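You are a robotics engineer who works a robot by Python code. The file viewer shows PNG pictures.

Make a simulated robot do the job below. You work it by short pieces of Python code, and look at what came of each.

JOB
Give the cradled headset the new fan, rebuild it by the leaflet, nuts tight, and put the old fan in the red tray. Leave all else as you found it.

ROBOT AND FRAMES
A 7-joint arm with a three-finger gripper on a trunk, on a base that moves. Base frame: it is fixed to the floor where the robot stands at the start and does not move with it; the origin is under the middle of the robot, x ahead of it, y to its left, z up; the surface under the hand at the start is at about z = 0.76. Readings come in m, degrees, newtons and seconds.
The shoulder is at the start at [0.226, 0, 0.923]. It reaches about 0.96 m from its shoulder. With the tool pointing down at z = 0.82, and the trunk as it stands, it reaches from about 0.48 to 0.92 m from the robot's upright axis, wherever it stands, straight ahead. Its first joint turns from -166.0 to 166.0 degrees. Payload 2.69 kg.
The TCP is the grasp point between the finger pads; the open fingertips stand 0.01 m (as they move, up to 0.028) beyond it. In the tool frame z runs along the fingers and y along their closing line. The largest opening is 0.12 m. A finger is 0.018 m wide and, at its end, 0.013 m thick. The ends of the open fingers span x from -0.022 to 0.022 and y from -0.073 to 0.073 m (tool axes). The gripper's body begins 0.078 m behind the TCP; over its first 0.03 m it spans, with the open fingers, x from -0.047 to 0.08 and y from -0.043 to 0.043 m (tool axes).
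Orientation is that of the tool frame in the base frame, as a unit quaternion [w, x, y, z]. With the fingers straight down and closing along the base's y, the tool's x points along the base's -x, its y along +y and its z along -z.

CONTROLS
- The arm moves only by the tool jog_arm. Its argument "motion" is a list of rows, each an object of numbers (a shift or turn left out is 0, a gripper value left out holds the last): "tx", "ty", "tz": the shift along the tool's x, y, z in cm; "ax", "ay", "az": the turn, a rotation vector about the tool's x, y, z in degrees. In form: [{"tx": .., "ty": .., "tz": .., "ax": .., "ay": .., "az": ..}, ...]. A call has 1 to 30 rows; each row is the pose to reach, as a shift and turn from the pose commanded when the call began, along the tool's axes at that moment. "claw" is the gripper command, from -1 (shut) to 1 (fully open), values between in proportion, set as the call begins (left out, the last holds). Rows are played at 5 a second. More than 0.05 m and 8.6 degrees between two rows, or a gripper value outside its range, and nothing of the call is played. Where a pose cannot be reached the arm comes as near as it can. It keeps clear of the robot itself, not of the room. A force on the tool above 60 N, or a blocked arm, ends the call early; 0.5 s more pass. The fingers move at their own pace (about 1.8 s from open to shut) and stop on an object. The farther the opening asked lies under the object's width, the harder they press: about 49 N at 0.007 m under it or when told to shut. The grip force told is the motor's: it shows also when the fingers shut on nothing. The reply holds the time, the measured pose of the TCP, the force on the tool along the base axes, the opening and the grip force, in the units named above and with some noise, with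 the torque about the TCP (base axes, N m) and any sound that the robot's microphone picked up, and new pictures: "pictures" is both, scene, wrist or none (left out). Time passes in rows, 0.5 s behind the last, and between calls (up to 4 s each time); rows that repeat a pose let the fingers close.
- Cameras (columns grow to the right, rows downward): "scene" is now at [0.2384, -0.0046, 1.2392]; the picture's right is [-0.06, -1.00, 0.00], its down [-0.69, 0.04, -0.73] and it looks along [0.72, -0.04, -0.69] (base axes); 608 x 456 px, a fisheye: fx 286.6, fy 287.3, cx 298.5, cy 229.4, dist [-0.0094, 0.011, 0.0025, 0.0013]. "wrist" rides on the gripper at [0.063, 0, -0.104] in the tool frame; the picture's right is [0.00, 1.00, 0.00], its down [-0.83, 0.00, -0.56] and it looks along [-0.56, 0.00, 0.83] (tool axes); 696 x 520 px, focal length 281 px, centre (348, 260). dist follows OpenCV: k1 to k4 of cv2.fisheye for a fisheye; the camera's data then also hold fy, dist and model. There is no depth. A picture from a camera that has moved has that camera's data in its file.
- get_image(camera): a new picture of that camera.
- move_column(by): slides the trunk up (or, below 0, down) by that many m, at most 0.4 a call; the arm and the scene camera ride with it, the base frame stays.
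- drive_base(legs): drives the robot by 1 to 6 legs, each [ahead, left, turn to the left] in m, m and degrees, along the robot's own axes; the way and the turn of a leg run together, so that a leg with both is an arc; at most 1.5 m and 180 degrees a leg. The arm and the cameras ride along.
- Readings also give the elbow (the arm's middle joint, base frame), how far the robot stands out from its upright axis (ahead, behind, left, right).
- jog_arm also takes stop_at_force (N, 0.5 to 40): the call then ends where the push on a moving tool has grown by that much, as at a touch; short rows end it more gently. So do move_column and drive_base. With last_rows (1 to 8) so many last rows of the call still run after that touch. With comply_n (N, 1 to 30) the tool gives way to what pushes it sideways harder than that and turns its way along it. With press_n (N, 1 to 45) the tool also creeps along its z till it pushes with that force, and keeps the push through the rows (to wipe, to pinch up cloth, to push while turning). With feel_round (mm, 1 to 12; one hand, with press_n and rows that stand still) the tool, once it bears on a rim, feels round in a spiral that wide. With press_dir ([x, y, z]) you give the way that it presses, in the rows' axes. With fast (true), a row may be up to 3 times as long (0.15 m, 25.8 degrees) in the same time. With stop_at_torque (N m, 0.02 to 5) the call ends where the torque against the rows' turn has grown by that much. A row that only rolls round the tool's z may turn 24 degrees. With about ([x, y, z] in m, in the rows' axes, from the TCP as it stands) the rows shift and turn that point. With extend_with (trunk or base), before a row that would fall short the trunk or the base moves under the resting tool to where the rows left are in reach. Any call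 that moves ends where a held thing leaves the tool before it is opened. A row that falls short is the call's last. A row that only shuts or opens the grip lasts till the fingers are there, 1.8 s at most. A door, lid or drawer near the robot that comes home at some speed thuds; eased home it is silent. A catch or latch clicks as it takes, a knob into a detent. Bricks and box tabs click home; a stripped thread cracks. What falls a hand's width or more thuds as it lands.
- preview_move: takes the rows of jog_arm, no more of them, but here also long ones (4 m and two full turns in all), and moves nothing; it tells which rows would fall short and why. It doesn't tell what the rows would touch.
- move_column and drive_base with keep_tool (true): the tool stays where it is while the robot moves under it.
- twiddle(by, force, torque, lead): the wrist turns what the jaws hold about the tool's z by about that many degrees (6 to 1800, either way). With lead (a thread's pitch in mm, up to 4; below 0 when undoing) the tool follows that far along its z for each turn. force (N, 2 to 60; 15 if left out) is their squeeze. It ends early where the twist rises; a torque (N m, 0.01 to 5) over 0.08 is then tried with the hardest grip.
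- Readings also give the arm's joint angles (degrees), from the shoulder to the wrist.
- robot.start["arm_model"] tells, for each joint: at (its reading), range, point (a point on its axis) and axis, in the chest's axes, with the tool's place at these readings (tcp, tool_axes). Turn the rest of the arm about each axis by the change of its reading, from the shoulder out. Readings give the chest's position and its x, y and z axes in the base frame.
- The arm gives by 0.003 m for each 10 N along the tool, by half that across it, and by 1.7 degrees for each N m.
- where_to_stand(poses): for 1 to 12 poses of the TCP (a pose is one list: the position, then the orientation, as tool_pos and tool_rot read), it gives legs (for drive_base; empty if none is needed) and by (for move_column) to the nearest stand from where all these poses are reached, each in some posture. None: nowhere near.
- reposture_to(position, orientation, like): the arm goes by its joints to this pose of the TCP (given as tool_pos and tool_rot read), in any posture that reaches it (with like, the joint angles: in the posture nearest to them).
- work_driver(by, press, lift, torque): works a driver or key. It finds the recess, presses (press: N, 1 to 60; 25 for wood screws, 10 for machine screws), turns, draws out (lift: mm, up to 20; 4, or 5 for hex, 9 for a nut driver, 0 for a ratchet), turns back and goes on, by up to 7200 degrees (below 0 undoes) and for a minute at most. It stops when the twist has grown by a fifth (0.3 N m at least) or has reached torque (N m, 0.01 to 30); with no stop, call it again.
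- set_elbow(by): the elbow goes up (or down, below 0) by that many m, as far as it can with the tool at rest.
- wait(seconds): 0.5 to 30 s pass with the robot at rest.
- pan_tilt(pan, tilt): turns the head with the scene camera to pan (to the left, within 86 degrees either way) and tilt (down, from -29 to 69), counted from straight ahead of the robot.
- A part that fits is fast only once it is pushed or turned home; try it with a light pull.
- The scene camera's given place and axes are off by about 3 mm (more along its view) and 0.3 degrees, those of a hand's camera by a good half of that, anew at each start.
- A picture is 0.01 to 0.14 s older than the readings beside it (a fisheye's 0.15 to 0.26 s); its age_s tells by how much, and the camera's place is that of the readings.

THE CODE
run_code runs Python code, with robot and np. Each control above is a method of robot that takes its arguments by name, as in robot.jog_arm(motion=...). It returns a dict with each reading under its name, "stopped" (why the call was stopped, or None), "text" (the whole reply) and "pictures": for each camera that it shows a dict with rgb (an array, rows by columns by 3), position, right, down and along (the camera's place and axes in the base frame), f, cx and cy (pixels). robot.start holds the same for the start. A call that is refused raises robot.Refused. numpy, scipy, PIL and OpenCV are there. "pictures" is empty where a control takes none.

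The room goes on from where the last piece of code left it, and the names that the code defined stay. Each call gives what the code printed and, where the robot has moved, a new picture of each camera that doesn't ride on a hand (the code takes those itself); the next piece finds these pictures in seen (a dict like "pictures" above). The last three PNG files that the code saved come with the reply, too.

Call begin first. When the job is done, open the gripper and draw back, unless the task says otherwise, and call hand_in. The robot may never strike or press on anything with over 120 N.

Request:
begin()

```text
The code runs in /workdir/runs/start0.
time: 0.0
tool_pos: [0.5353, -0.2066, 0.9312]
tool_rot: [0.0, 0.0, 1.0, 0.0]
contact_force: [-0.1, -0.2, -0.6]
wrist_torque: [-0.01, 0.0, -0.01]
width: 0.1201
grip_force: 0.1
joint angles: [-30.2, 110.3, 62.8, 115.3, 59.2, 103.9, 86.1]
elbow: [0.5287, 0.1428, 1.0619]
trunk travel left (down, up): [-0.5, 0.113]
robot x, y, heading: [-0.0001, -0.0024, -0.1]
stands out: [0.612, 0.306, 0.306, 0.306]
chest position: [0.126, 0.0005, 0.923]
chest axes: [[1.0, 0.0, 0.0], [0.0, 1.0, 0.0], [0.0, 0.0, 1.0]]
head pan, tilt: [-3.2, 43.5]
at 0 s; pictures: scene
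```

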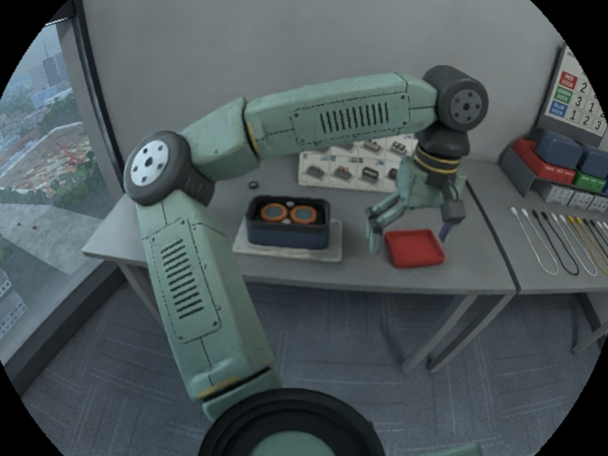

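```python
from PIL import Image
import json
print({k:v for k,v in robot.start.items() if k not in ('pictures','text')})
r=robot.get_image(camera='wrist')
print(r.keys())
p=r['pictures']['wrist']
print({k:v for k,v in p.items() if k!='rgb'})
Image.fromarray(p['rgb']).save('w.png')
s=robot.start['pictures']['scene']
print({k:v for k,v in s.items() if k!='rgb'})
Image.fromarray(s['rgb']).crop((200,100,500,300)).resize((1200,800),Image.LANCZOS).save('s.png')
```

```text
{'stopped': None, 'time': 0.0, 'tool_pos': [0.5353, -0.2066, 0.9312], 'tool_rot': [0.0, 0.0, 1.0, 0.0], 'contact_force': [-0.1, -0.2, -0.6], 'wrist_torque': [-0.01, 0.0, -0.01], 'width': 0.1201, 'grip_force': 0.1, 'joint angles': [-30.2, 110.3, 62.8, 115.3, 59.2, 103.9, 86.1], 'elbow': [0.5287, 0.1428, 1.0619], 'trunk travel left (down, up)': [-0.5, 0.113], 'robot x, y, heading': [-0.0001, -0.0024, -0.1], 'stands out': [0.612, 0.306, 0.306, 0.306], 'chest position': [0.126, 0.0005, 0.923], 'chest axes': [[1.0, 0.0, 0.0], [0.0, 1.0, 0.0], [0.0, 0.0, 1.0]], 'head pan, tilt': [-3.2, 43.5], 'arm_model': {'at': [-30.17, 110.26, 62.78, 115.28, 59.24, 103.89, 86.1], 'range': [[-164.0, 164.0], [-66.0, 124.0], [-147.0, 147.0], [2.0, 147.0], [-164.0, 164.0], [-115.0, 115.0], [-172.0, 172.0]], 'point': [[0.1, 0.0, 0.1], [0.1, 0.0, 0.0], [0.1876, 0.0509, 0.0374], [0.4029, 0.1398, 0.1398], [0.4258, 0.0305, 0.185], [0.4096, -0.2066, 0.2438], [0.4096, -0.2066, 0.1738]], 'axis': [[0.0, 0.0, -1.0], [0.5025, -0.8646, 0.0], [0.8111, 0.4714, 0.3464], [0.4962, -0.2408, -0.8342], [-0.0662, -0.9685, 0.2401], [0.9977, -0.0683, -0.0001], [-0.0001, -0.0001, -1.0]], 'slides': [False, False, False, False, False, False, False], 'tcp': [0.4096, -0.2067, 0.0084], 'tool_axes': [[-1.0, 0.0002, 0.0001], [0.0002, 1.0, -0.0001], [-0.0001, -0.0001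, -1.0]]}}
dict_keys(['stopped', 'text', 'taken', 'pictures'])
{'position': array([ 0.4725, -0.2068,  1.0356]), 'right': array([-4.6e-03,  1.0e+00, -7.0e-04]), 'down': array([0.8312, 0.0042, 0.5559]), 'along': array([ 0.5559,  0.0019, -0.8312]), 'f': 281.0, 'cx': 348.0, 'cy': 260.0, 'age_s': 0.052}
{'position': array([ 0.2384, -0.0046,  1.2392]), 'right': array([-0.0563, -0.9984,  0.    ]), 'down': array([-0.6868,  0.0387, -0.7258]), 'along': array([ 0.7246, -0.0408, -0.6879]), 'f': 286.6, 'cx': 298.5, 'cy': 229.4, 'fy': 287.3, 'dist': array([-0.0094,  0.011 ,  0.0025,  0.0013]), 'model': 'fisheye', 'age_s': 0.251}
at 0 s; pictures: w.png, s.png
```

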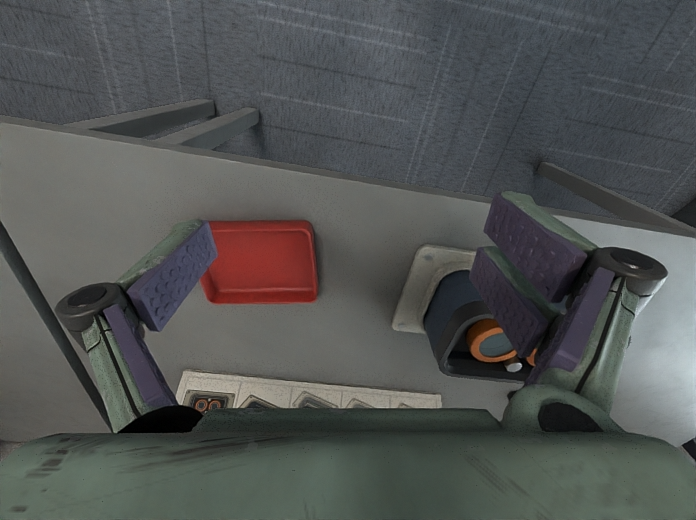

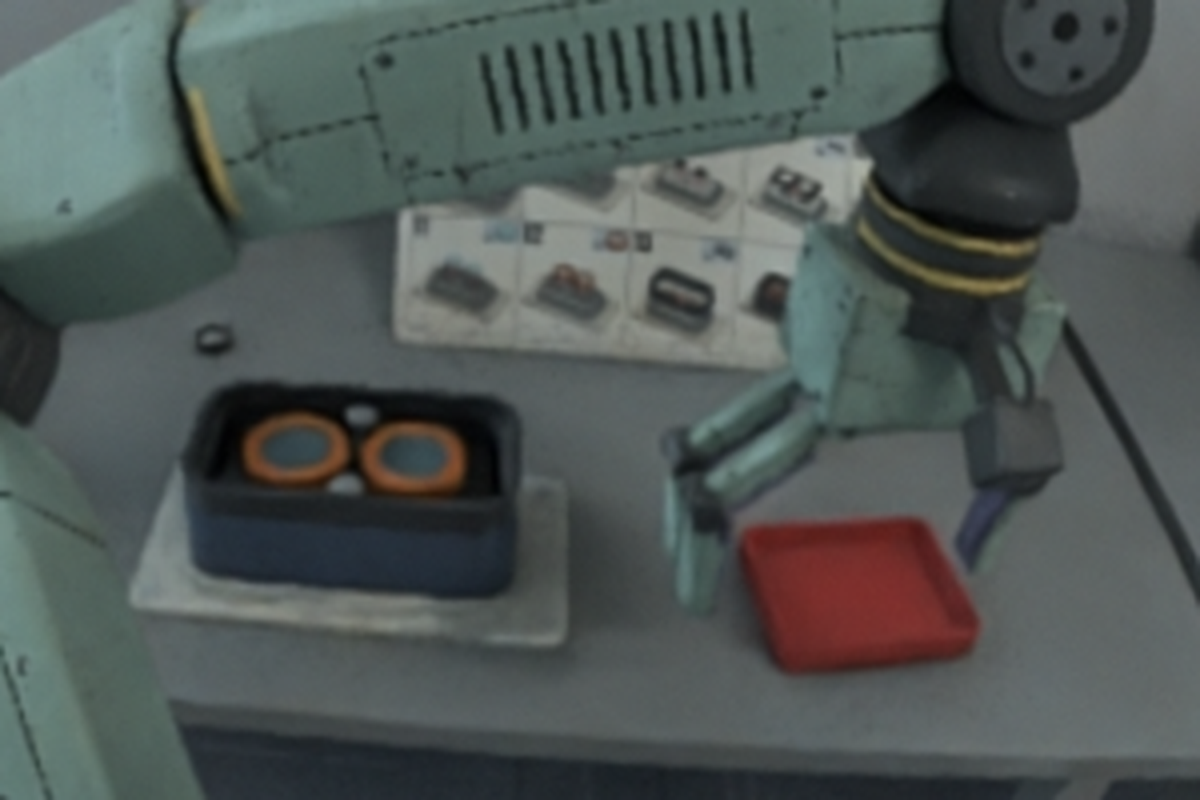

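```python
import cv2, time
from scipy.spatial.transform import Rotation as Rot
np.set_printoptions(precision=4,suppress=True)
S={'last':robot.start}
def q2R(q): return Rot.from_quat([q[1],q[2],q[3],q[0]]).as_matrix()
def R2q(R):
    q=Rot.from_matrix(R).as_quat(); return [float(q[3]),float(q[0]),float(q[1]),float(q[2])]
def ray(p,u,v):
    if p.get('model')=='fisheye':
        K=np.array([[p['f'],0,p['cx']],[0,p['fy'],p['cy']],[0,0,1.]])
        x,y=cv2.fisheye.undistortPoints(np.array([[[u,v]]],float),K,np.array(p['dist'],float))[0,0]
    else:
        x=(u-p['cx'])/p['f']; y=(v-p['cy'])/p['f']
    d=x*np.array(p['right'])+y*np.array(p['down'])+np.array(p['along'])
    return np.array(p['position']),d/np.linalg.norm(d)
def hit(p,u,v,z):
    o,d=ray(p,u,v); return o+d*(z-o[2])/d[2]
def proj(p,X):
    X=np.atleast_2d(np.array(X,float))-np.array(p['position'])
    c=np.stack([X@p['right'],X@p['down'],X@p['along']],1)
    if p.get('model')=='fisheye':
        K=np.array([[p['f'],0,p['cx']],[0,p['fy'],p['cy']],[0,0,1.]])
        return cv2.fisheye.distortPoints((c[:,:2]/c[:,2:]).reshape(-1,1,2),K,np.array(p['dist'],float)).reshape(-1,2)
    return np.stack([p['cx']+p['f']*c[:,0]/c[:,2],p['cy']+p['f']*c[:,1]/c[:,2]],1)
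def tri(obs):
    A=np.zeros((3,3));b=np.zeros(3)
    for p,u,v in obs:
        o,d=ray(p,u,v);M=np.eye(3)-np.outer(d,d);A+=M;b+=M@o
    X=np.linalg.solve(A,b)
    return X,[np.round(proj(p,X)[0]-[u,v],1).tolist() for p,u,v in obs]
s=robot.start['pictures']['scene']
for n,(u,v,z) in dict(headset=(288,213,.83),tray=(414,248,.76),leafL=(299,185,.76),leafR=(395,192,.76),ring=(253,184,.76),edgeL=(83,250,.76),edgeR=(515,289,.76),cradle1=(233,251,.76),cradle2=(341,260,.76),back=(480,163,.76)).items():
    print(n,hit(s,u,v,z))
```

```text
headset [ 0.7233 -0.0086  0.83  ]
tray [ 0.6628 -0.3067  0.76  ]
leafL [ 0.9316 -0.0451  0.76  ]
leafR [ 0.888  -0.3285  0.76  ]
ring [0.9466 0.0913 0.76  ]
edgeL [0.6941 0.5683 0.76  ]
edgeR [ 0.5048 -0.5444  0.76  ]
cradle1 [0.6799 0.1211 0.76  ]
cradle2 [ 0.6401 -0.1212  0.76  ]
back [ 1.0924 -0.7917  0.76  ]
at 0 s; pictures: none, as the robot has not moved
```

```python
def upd(r):
    if 'tool_pos' in r: S['last']=r
    return r
def pose():
    r=S['last']; return np.array(r['tool_pos']),q2R(r['tool_rot'])
def brief(r):
    ks=['time','tool_pos','contact_force','wrist_torque','width','grip_force']
    print(' | '.join(f"{k}:{r.get(k)}" for k in ks),'| stopped:',r.get('stopped'))
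    known=('time','tool_pos','tool_rot','contact_force','wrist_torque','width','grip_force','joint angles','elbow','trunk travel','robot x','stands out','chest','head pan')
    for l in r['text'].split('\n'):
        if l.strip() and not l.startswith(known): print('   >',l)
def Rdown(yaw=0,pitch=0,roll=0):
    # yaw about base z; pitch>0 tips the fingers forward (away from camera side)
    R0=np.diag([-1.,1,-1])
    return Rot.from_euler('z',yaw,degrees=True).as_matrix()@Rot.from_euler('y',-pitch,degrees=True).as_matrix()@Rot.from_euler('x',roll,degrees=True).as_matrix()@R0
def rows_to(P,R=None,step=0.03,astep=6,hold=0):
    p0,R0=pose()
    if R is None: R=R0
    d=R0.T@(np.array(P,float)-p0); rv=Rot.from_matrix(R0.T@R).as_rotvec(degrees=True)
    n=max(1,int(np.ceil(max(np.linalg.norm(d)/step,np.linalg.norm(rv)/astep))))
    rows=[dict(zip(['tx','ty','tz','ax','ay','az'],[float(x) for x in list(d*100*i/n)+list(rv*i/n)])) for i in range(1,n+1)]
    return rows+[rows[-1]]*hold
def go(P,R=None,step=0.03,astep=6,hold=0,quiet=False,**kw):
    while True:
        rows=rows_to(P,R,step,astep,hold)
        if len(rows)<=30:
            r=upd(robot.jog_arm(motion=rows,**kw)); break
        r=upd(robot.jog_arm(motion=rows[:25],**kw))
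        if r['stopped']: break
    if not quiet or r['stopped']: brief(r)
    return r
PICS={}
def snap(name,cam='wrist',flip=True,save=True,scale=1):
    p=robot.get_image(camera=cam)['pictures'][cam]; PICS[name]=p
    im=Image.fromarray(p['rgb'])
    if scale!=1: im=im.resize((int(im.width*scale),int(im.height*scale)),Image.LANCZOS)
    if cam=='wrist' and flip: im=im.rotate(180)
    if save: im.save(name+'.png')
    return p
R=Rdown(-10,30)
print(robot.preview_move(motion=rows_to([0.70,-0.2,1.0],R)[-1:])['text'])
go([0.70,-0.2,1.0],R)
snap('a',scale=2)
```

```text
every row is in reach
time:1.7 | tool_pos:[0.7016, -0.1989, 1.0007] | contact_force:[0.3, 0.5, -0.5] | wrist_torque:[-0.02, -0.04, 0.06] | width:0.1201 | grip_force:0.1 | stopped: None
   > joints allow a turn about the tool's z of: [50.0, -280.0]
at 2 s; pictures: scene, a.png
```

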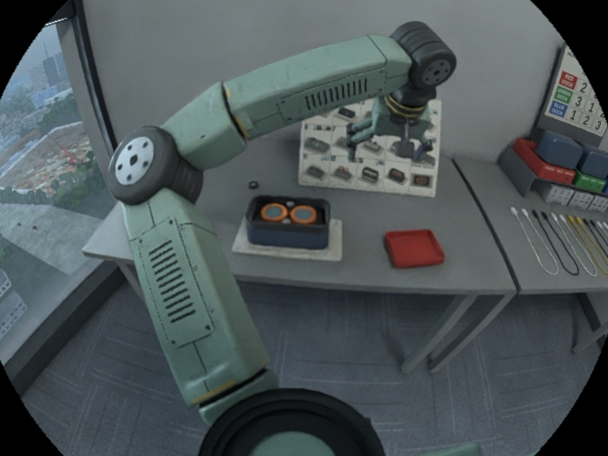

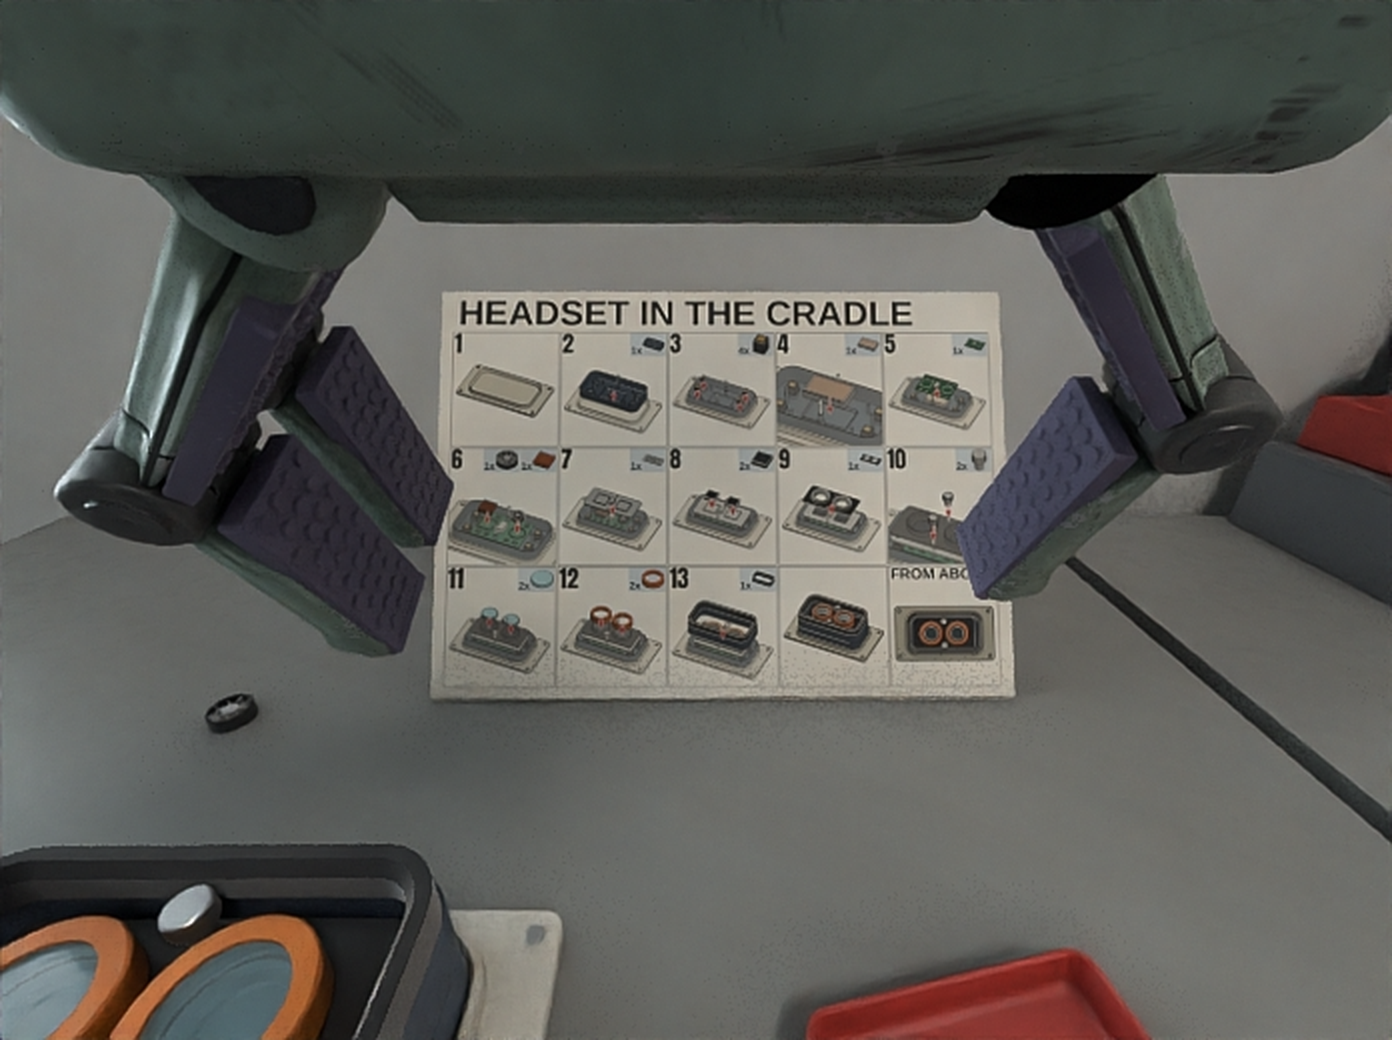

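```python
def uf(u,v,sc=2):  # flipped, upscaled picture -> raw pixel
    return (696*sc-u)/sc-0.5,(520*sc-v)/sc-0.5
pa=PICS['a']
BL=hit(pa,*uf(431,699),.76);BR=hit(pa,*uf(1015,696),.76)
print(BL,BR,np.linalg.norm(BL-BR))
s=seen['scene']
print(tri([(pa,*uf(999,293)),(s,441,100)]))
print(tri([(pa,*uf(431,699)),(s,298.5,185)]))
print(tri([(pa,*uf(1015,696)),(s,436,196)]))
print(tri([(pa,*uf(231,710)),(s,253.5,184.5)]))
print(tri([(pa,*uf(190,910)),(s,290,204)]))
print(S['last']['text'])
```

```text
[ 0.9322 -0.0443  0.76  ] [ 0.864 -0.467  0.76 ] 0.42814828394399296
(array([ 0.9747, -0.459 ,  1.0292]), [[1.3, 0.7], [0.5, 0.4]])
(array([ 0.9335, -0.0438,  0.7589]), [[-0.0, -0.0], [0.0, -0.0]])
(array([ 0.8489, -0.4497,  0.7755]), [[1.0, -0.7], [0.4, -0.3]])
(array([0.9398, 0.089 , 0.7634]), [[-0.1, -0.3], [-0.0, -0.2]])
(array([ 0.7506, -0.0143,  0.8331]), [[0.2, 0.5], [0.1, 0.2]])
time: 1.7
tool_pos: [0.7016, -0.1989, 1.0007]
tool_rot: [0.258, 0.085, 0.962, -0.024]
contact_force: [0.3, 0.5, -0.5]
wrist_torque: [-0.02, -0.04, 0.06]
width: 0.1201
grip_force: 0.1
joint angles: [-33.3, 112.5, 62.1, 106.1, 88.0, 97.4, 113.1]
elbow: [0.5172, 0.1527, 1.0722]
joints allow a turn about the tool's z of: [50.0, -280.0]
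trunk travel left (down, up): [-0.5, 0.113]
robot x, y, heading: [-0.0001, -0.0024, -0.1]
stands out: [0.737, 0.306, 0.306, 0.306]
chest position: [0.126, 0.0005, 0.923]
chest axes: [[1.0, 0.0, 0.0], [0.0, 1.0, 0.0], [0.0, 0.0, 1.0]]
head pan, tilt: [-3.2, 43.5]
at 2 s; pictures: none, as the robot has not moved
```

```python
ex=(BR-BL)/np.linalg.norm(BR-BL)
nh=np.array([-ex[1],ex[0],0])
lean=np.radians(22)
eu=nh*np.sin(lean)+np.array([0,0,1])*np.cos(lean)
en=nh*np.cos(lean)-np.array([0,0,1])*np.sin(lean)
CAM=np.array([0.063,0,-0.104])
yawL=np.degrees(np.arctan2(nh[1],nh[0]));print(yawL)
RL=Rdown(yawL,34)
def leafview(a,b,d=0.19):
    c=BL+ex*a+eu*b-en*d
    return c-RL@CAM
for a,b in [(0.34,0.2),(0.21,0.2),(0.09,0.2),(0.09,0.14),(0.34,0.12)]:
    P=leafview(a,b);print(P,robot.preview_move(motion=rows_to(P,RL)[-1:])['text'])
```

```text
-9.173613075123557
[ 0.887  -0.3814  0.9656] every row is in reach
[ 0.9078 -0.2531  0.9656] every row is in reach
[ 0.9269 -0.1346  0.9656] every row is in reach
[ 0.9047 -0.1311  0.91  ] every row is in reach
[ 0.8575 -0.3767  0.8914] every row is in reach
at 2 s; pictures: scene
```

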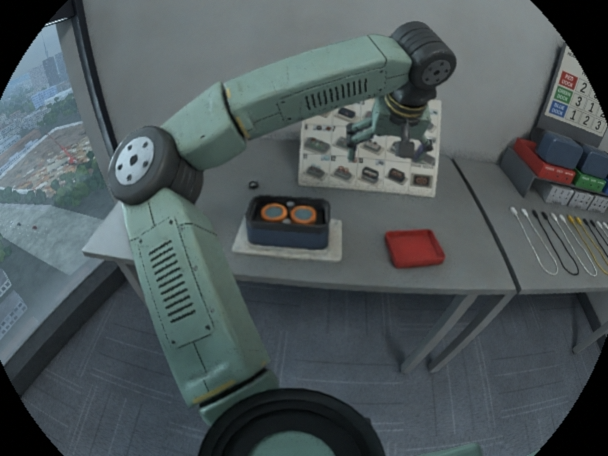

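```python
def rect_leaf(p,a0,a1,b0,b1,ppm=4500):
    A,B=np.meshgrid(np.arange(a0,a1,1/ppm),np.arange(b1,b0,-1/ppm))
    X=BL+A[...,None]*ex+B[...,None]*eu
    uv=proj(p,X.reshape(-1,3)).reshape(A.shape+(2,)).astype(np.float32)
    return cv2.remap(p['rgb'],uv[...,0],uv[...,1],cv2.INTER_CUBIC)
def msnap(name,n=4):
    ps=[robot.get_image(camera='wrist')['pictures']['wrist'] for i in range(n)]
    p=dict(ps[-1]);p['rgb']=np.mean([q['rgb'].astype(float) for q in ps],0).round().astype(np.uint8)
    PICS[name]=p;return p
def show(name,box=None,sc=2,out=None,gamma=1):
    a=PICS[name]['rgb']
    if gamma!=1: a=(255*(a/255.)**gamma).astype(np.uint8)
    im=Image.fromarray(a).rotate(180)
    if box: im=im.crop(box)
    im.resize((int(im.width*sc),int(im.height*sc)),Image.LANCZOS).save((out or name)+'.png')
go(leafview(0.30,0.19,0.21),RL,hold=1)
msnap('L1');show('L1')
```

```text
time:3.9 | tool_pos:[0.8706, -0.3401, 0.9625] | contact_force:[0.1, 0.2, -0.1] | wrist_torque:[-0.01, -0.01, 0.02] | width:0.1201 | grip_force:0.2 | stopped: None
   > joints allow a turn about the tool's z of: [40.0, -320.0]
at 4 s; pictures: scene, L1.png
```

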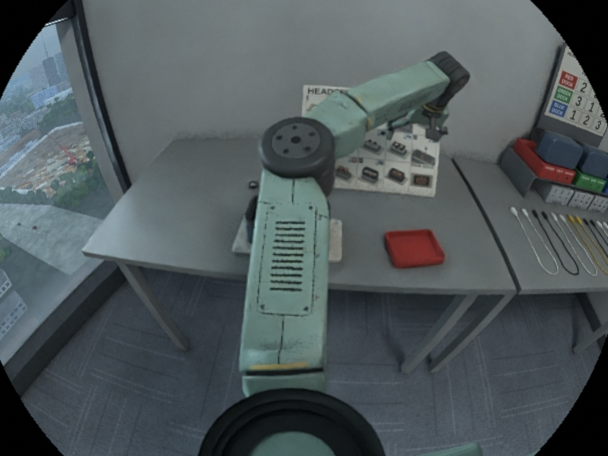

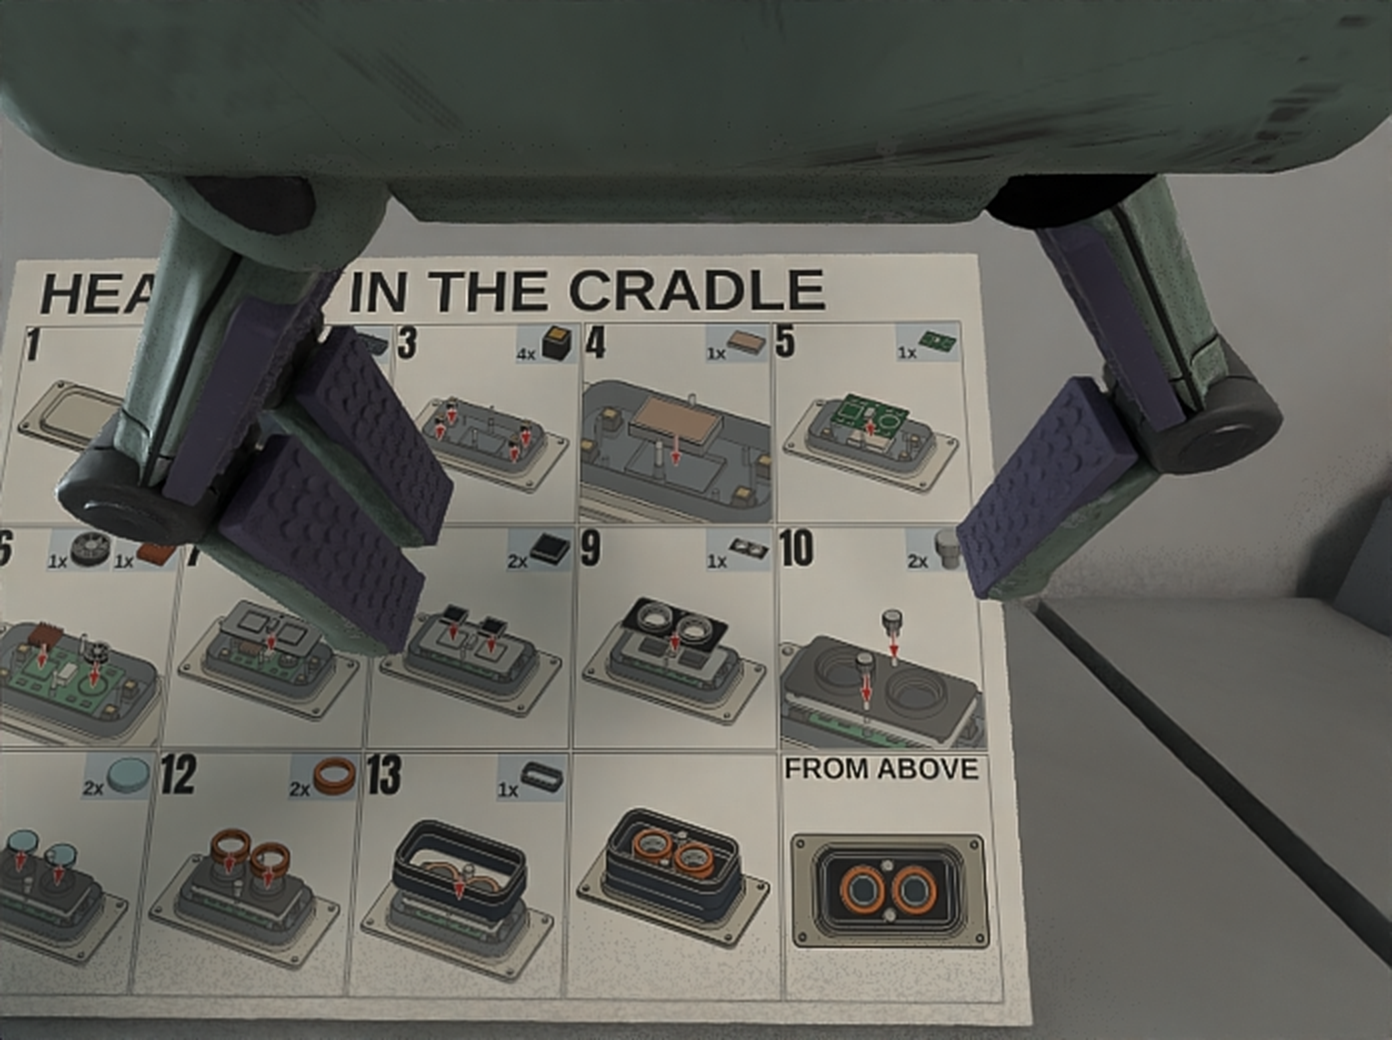

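```python
go(leafview(0.33,0.15,0.175),RL,hold=1,stop_at_force=8)
msnap('L2');show('L2',(190,120,510,440),4,gamma=0.8)
go(leafview(0.21,0.15,0.175),RL,hold=1)
msnap('L3');show('L3',(190,120,510,440),4,gamma=0.7)
go(leafview(0.085,0.15,0.175),RL,hold=1)
msnap('L4');show('L4',(190,120,510,440),4,gamma=0.7)
```

```text
time:6.8 | tool_pos:[0.8863, -0.371, 0.9127] | contact_force:[0.1, 0.5, 0.4] | wrist_torque:[0.02, 0.02, 0.02] | width:0.1201 | grip_force:0.1 | stopped: None
   > joints allow a turn about the tool's z of: [40.0, -320.0]
time:8.1 | tool_pos:[0.9, -0.2514, 0.9155] | contact_force:[-0.3, 0.1, -0.2] | wrist_torque:[0.02, 0.02, 0.01] | width:0.1201 | grip_force:0.1 | stopped: None
   > joints allow a turn about the tool's z of: [40.0, -320.0]
time:9.8 | tool_pos:[0.9236, -0.1295, 0.9156] | contact_force:[-0.2, 0.3, 0.3] | wrist_torque:[0.0, 0.03, -0.01] | width:0.1201 | grip_force:0.1 | stopped: None
   > joints allow a turn about the tool's z of: [30.0, -340.0]
at 10 s; pictures: scene, L2.png, L3.png, L4.png
```

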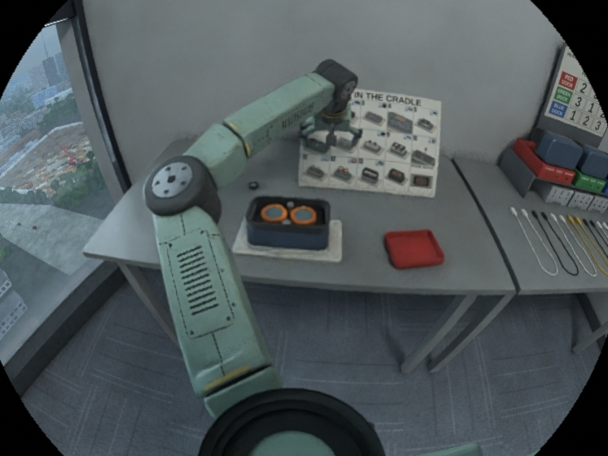

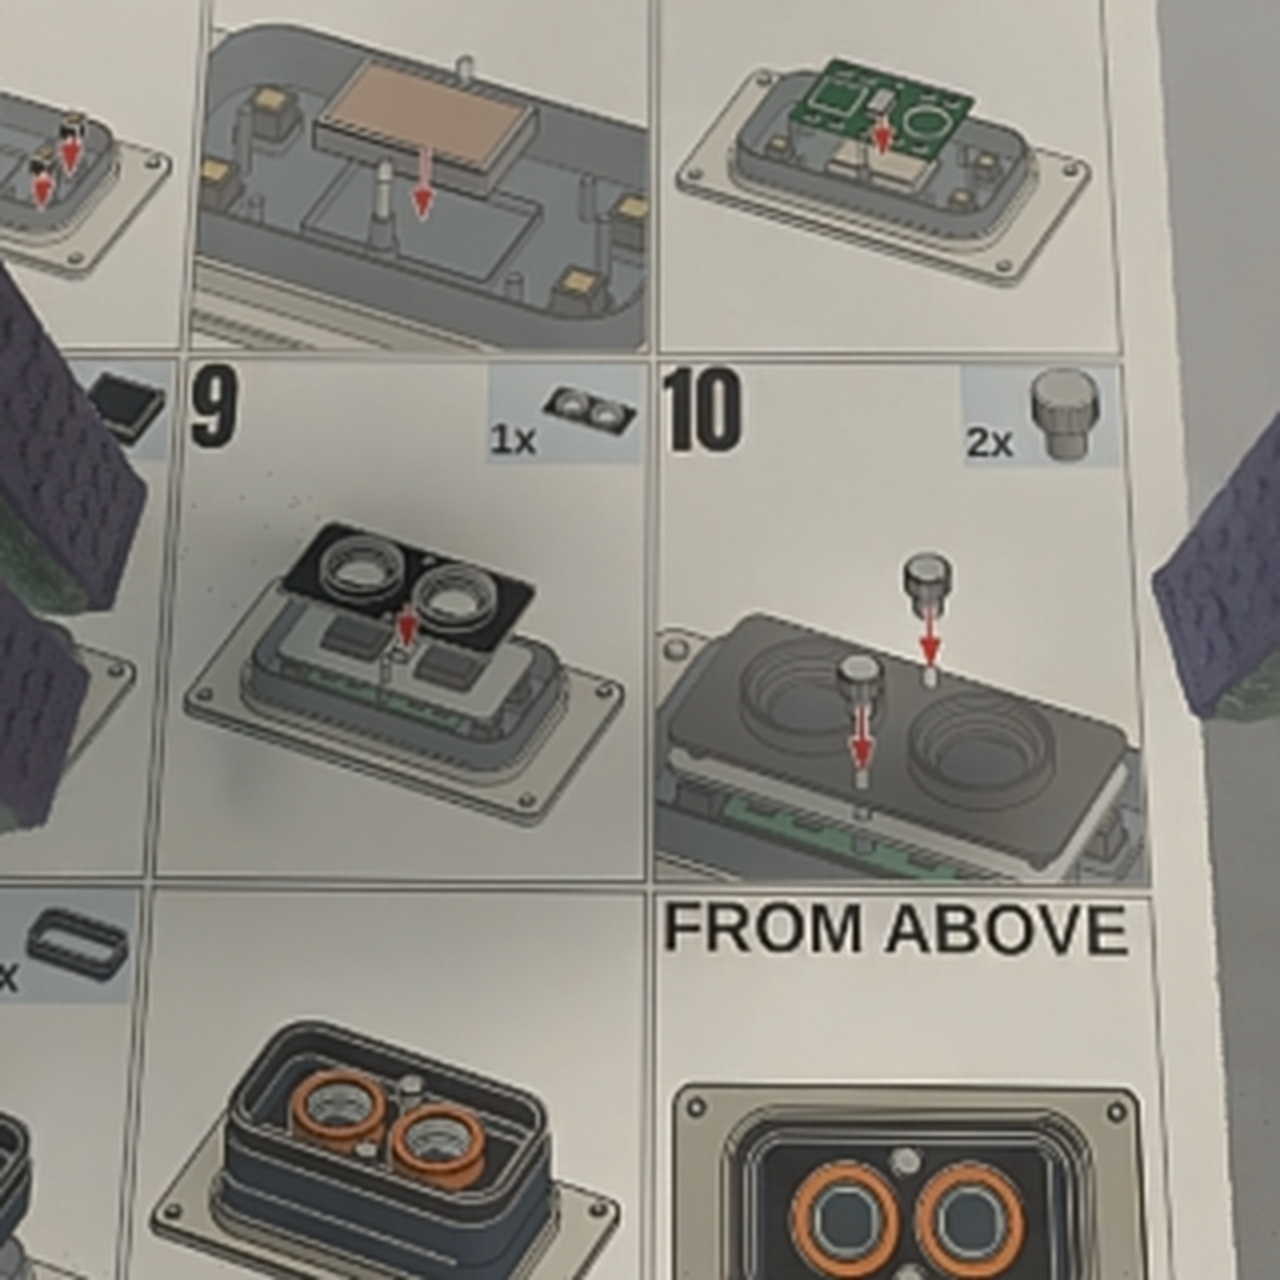

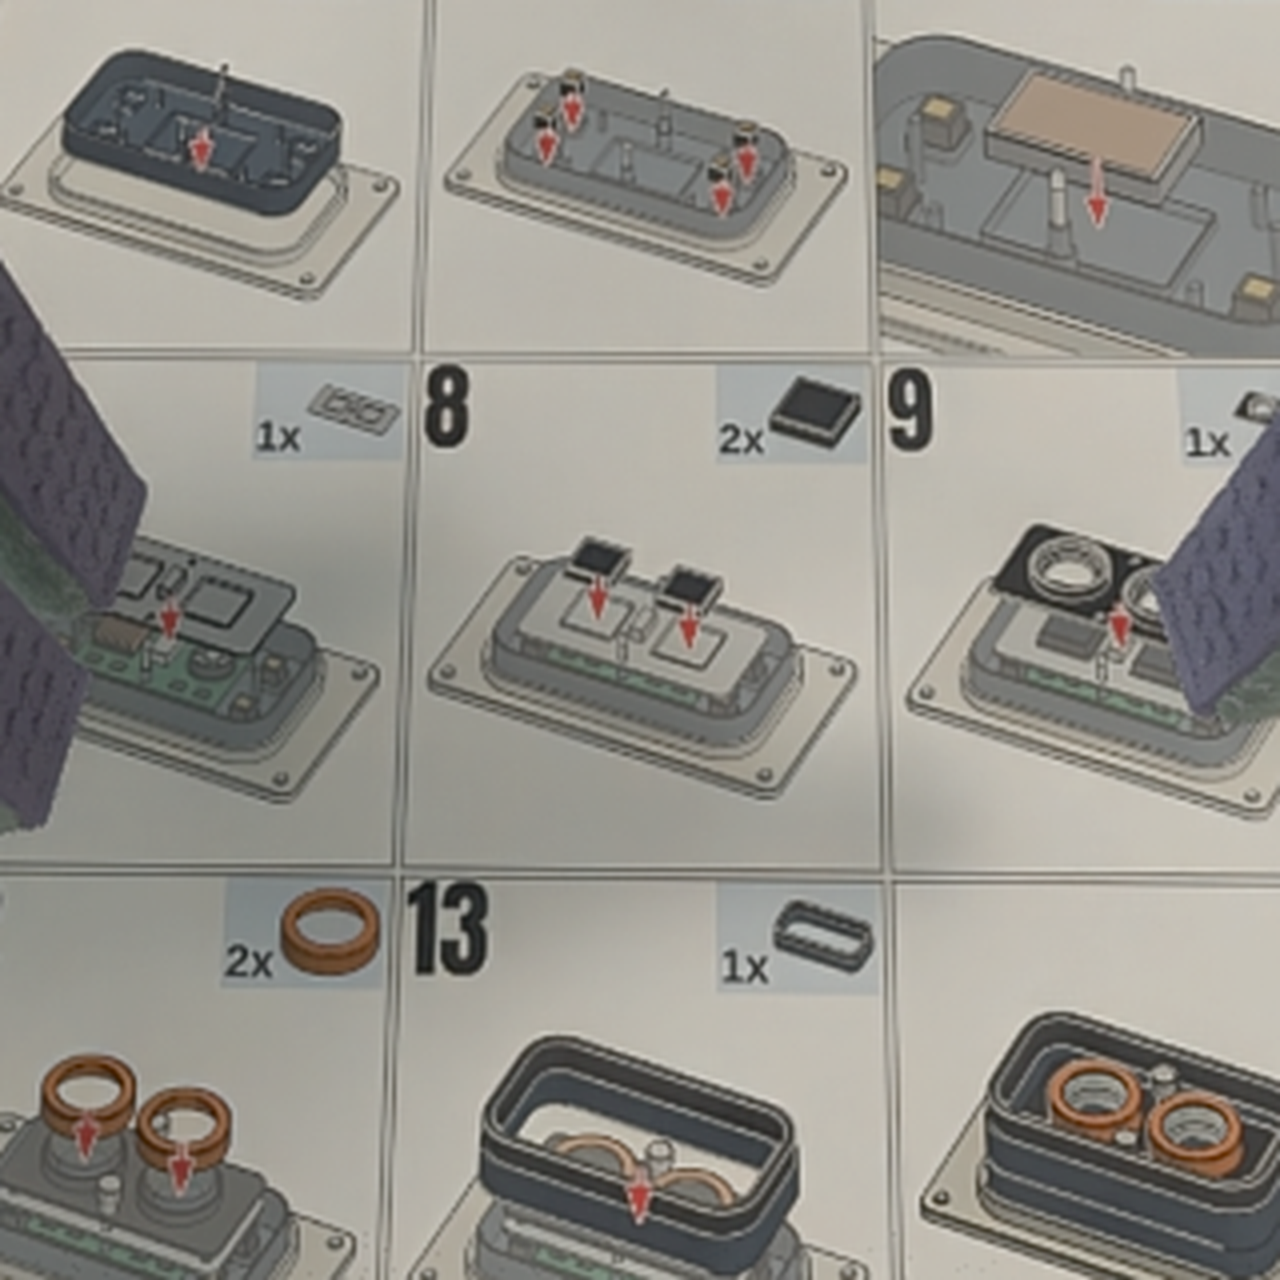

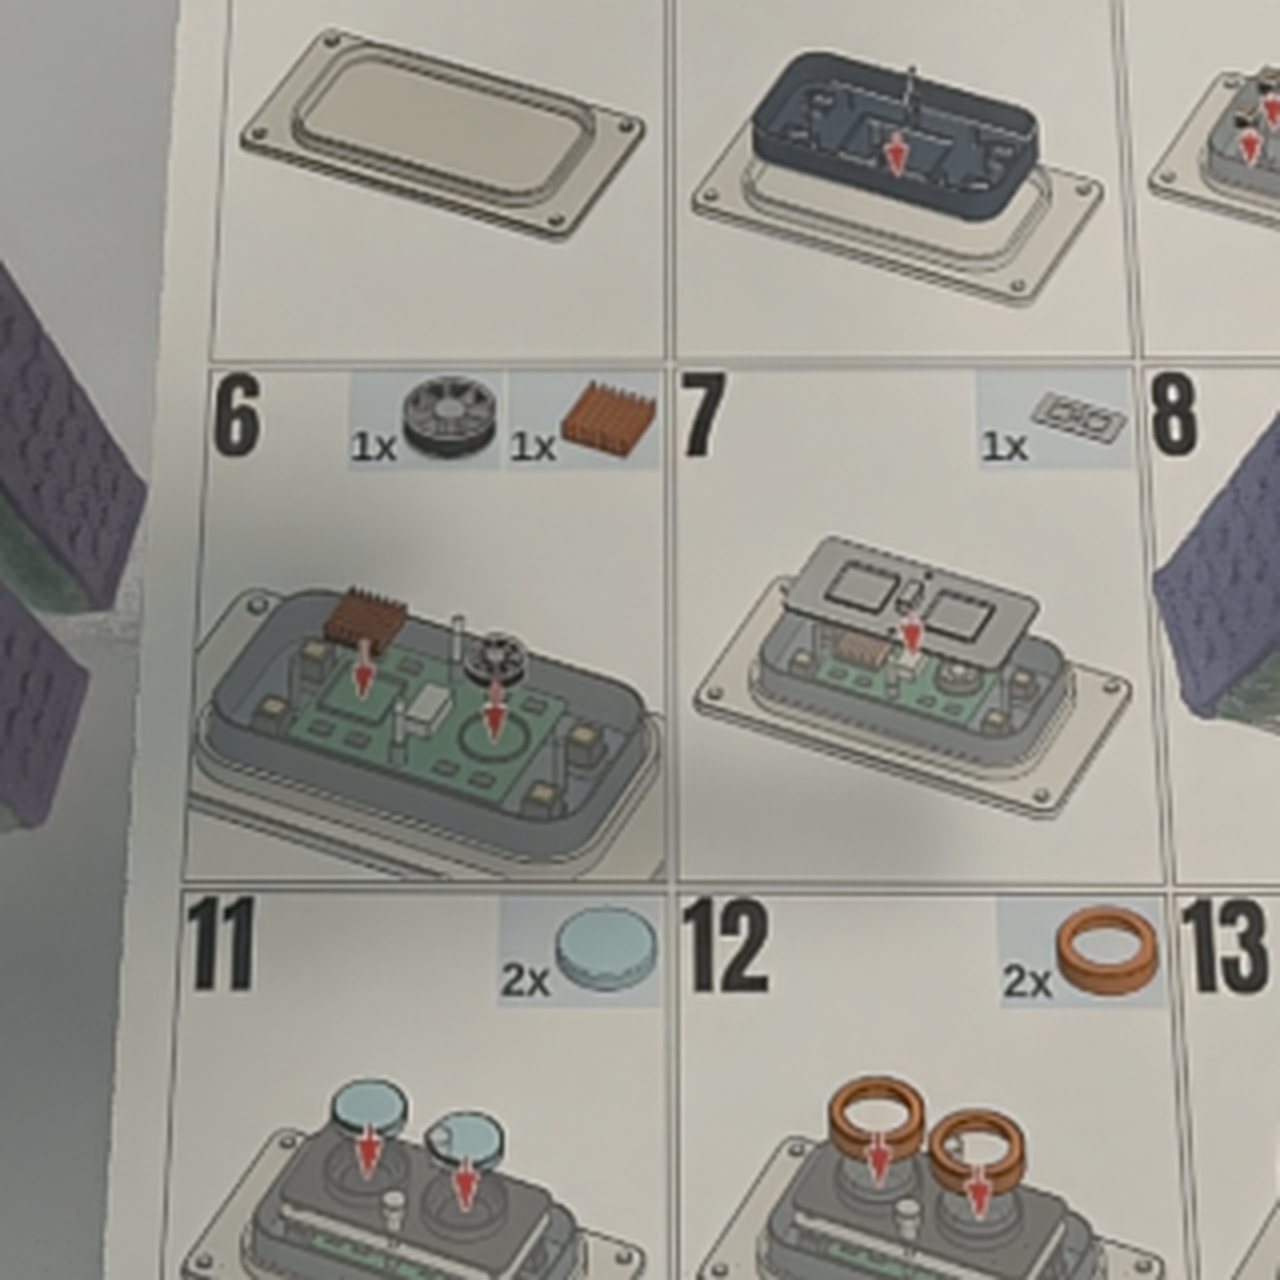

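```python
go([0.82,-0.11,0.98],Rdown(-9.3,15),quiet=True)
go([0.72,-0.01,0.96],Rdown(-9.3,0),quiet=True)
def camgo(C,R,**kw):
    return go(np.array(C)-R@CAM,R,hold=1,**kw)
camgo([0.70,-0.01,1.03],Rdown(-9.3,-25))
msnap('H1');show('H1',gamma=0.7)
```

```text
time:14.3 | tool_pos:[0.7123, -0.0147, 0.9109] | contact_force:[0.7, -0.4, -0.2] | wrist_torque:[0.01, 0.01, -0.04] | width:0.1201 | grip_force:0.2 | stopped: None
   > joints allow a turn about the tool's z of: [20.0, -320.0]
at 14 s; pictures: scene, H1.png
```

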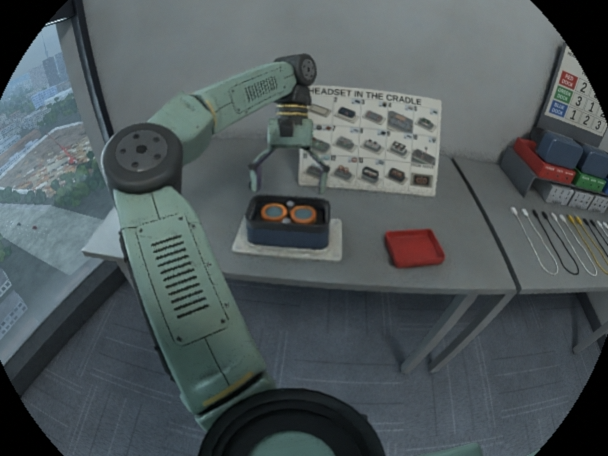

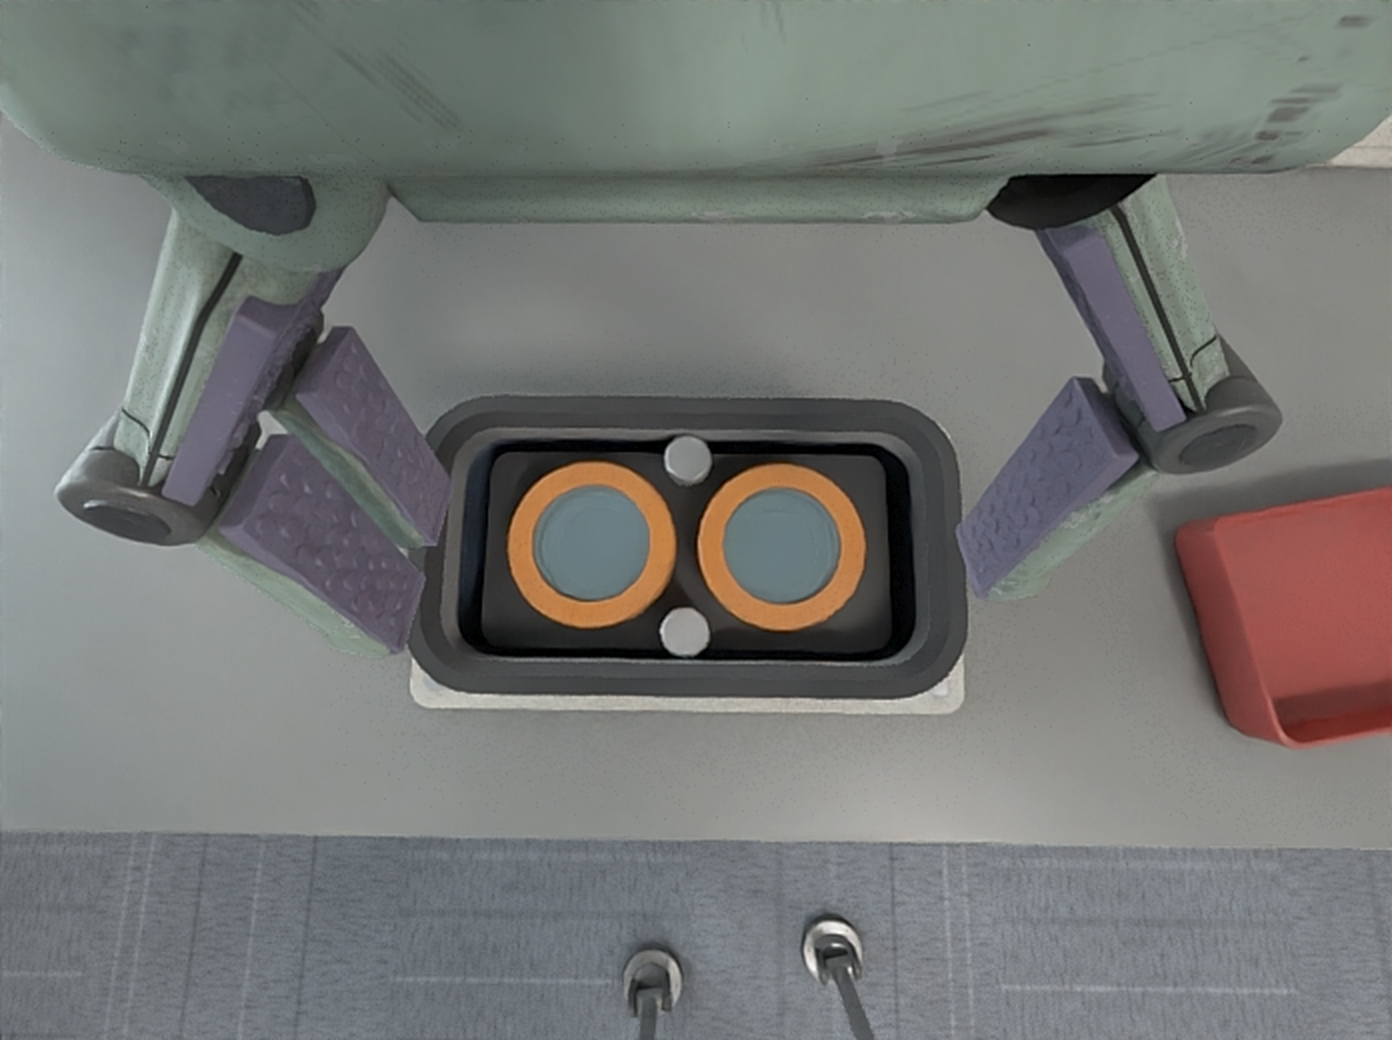

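```python
def msnap(name,n=3):
    r=upd(robot.wait(seconds=0.5))
    ps=[robot.get_image(camera='wrist')['pictures']['wrist'] for i in range(n)]
    p=dict(ps[-1]);p['rgb']=np.mean([q['rgb'].astype(float) for q in ps],0).round().astype(np.uint8)
    for k in ('position','right','down','along'): p[k]=np.mean([q[k] for q in ps],0)
    p['sd']=np.std([q['position'] for q in ps],0)
    p['tp'],p['tR']=pose()
    PICS[name]=p;return p
def look(name,T,yaw,pitch,d,**kw):
    R=Rdown(yaw,pitch); al=R@np.array([-0.556,0,0.831])
    camgo(np.array(T)-al*d,R,quiet=True,**kw); p=msnap(name)
    print(name,p['tp'],p['sd'],S['last']['joint angles']);return p
T=[0.715,-0.012,0.835]
look('H2',T,-9.3,0,0.21)
look('H3',T,35,0,0.21)
look('H4',T,80,0,0.21)
look('H5',T,125,0,0.21)
look('H6',T,170,0,0.21)
def sheet(names,box,sc,out,cols=3,gamma=0.7):
    ims=[]
    for n in names:
        a=PICS[n]['rgb'] if isinstance(n,str) else n
        a=(255*(a/255.)**gamma).astype(np.uint8)
        im=Image.fromarray(a).rotate(180).crop(box); ims.append(im.resize((int(im.width*sc),int(im.height*sc)),Image.LANCZOS))
    w,h=ims[0].size;rows=(len(ims)+cols-1)//cols
    o=Image.new('RGB',(w*min(cols,len(ims)),h*rows))
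    for i,im in enumerate(ims): o.paste(im,(w*(i%cols),h*(i//cols)))
    o.save(out+'.png')
sheet(['H2','H3','H4','H5','H6'],(178,110,518,450),1.6,'sh')
show('H2',(178,140,518,420),4,gamma=0.6)
```

```text
H2 [ 0.6618 -0.0039  0.9043] [0. 0. 0.] [-58.3, 112.0, 72.5, 106.7, 63.7, 99.1, 135.4]
H3 [ 0.6702 -0.0422  0.9057] [0. 0. 0.] [-52.2, 113.3, 74.5, 104.2, 63.2, 98.3, 88.0]
H4 [ 0.7064 -0.0649  0.9069] [0. 0. 0.] [-45.4, 113.8, 77.9, 96.5, 64.8, 98.5, 44.5]
H5 [ 0.7451 -0.057   0.9043] [0. 0. 0.] [-42.3, 115.0, 82.5, 88.2, 64.8, 97.3, 5.4]
H6 [ 0.7691 -0.0215  0.9061] [0. 0. 0.] [-43.1, 115.8, 85.5, 83.0, 64.7, 97.1, -32.1]
at 26 s; pictures: scene, sh.png, H2.png
```

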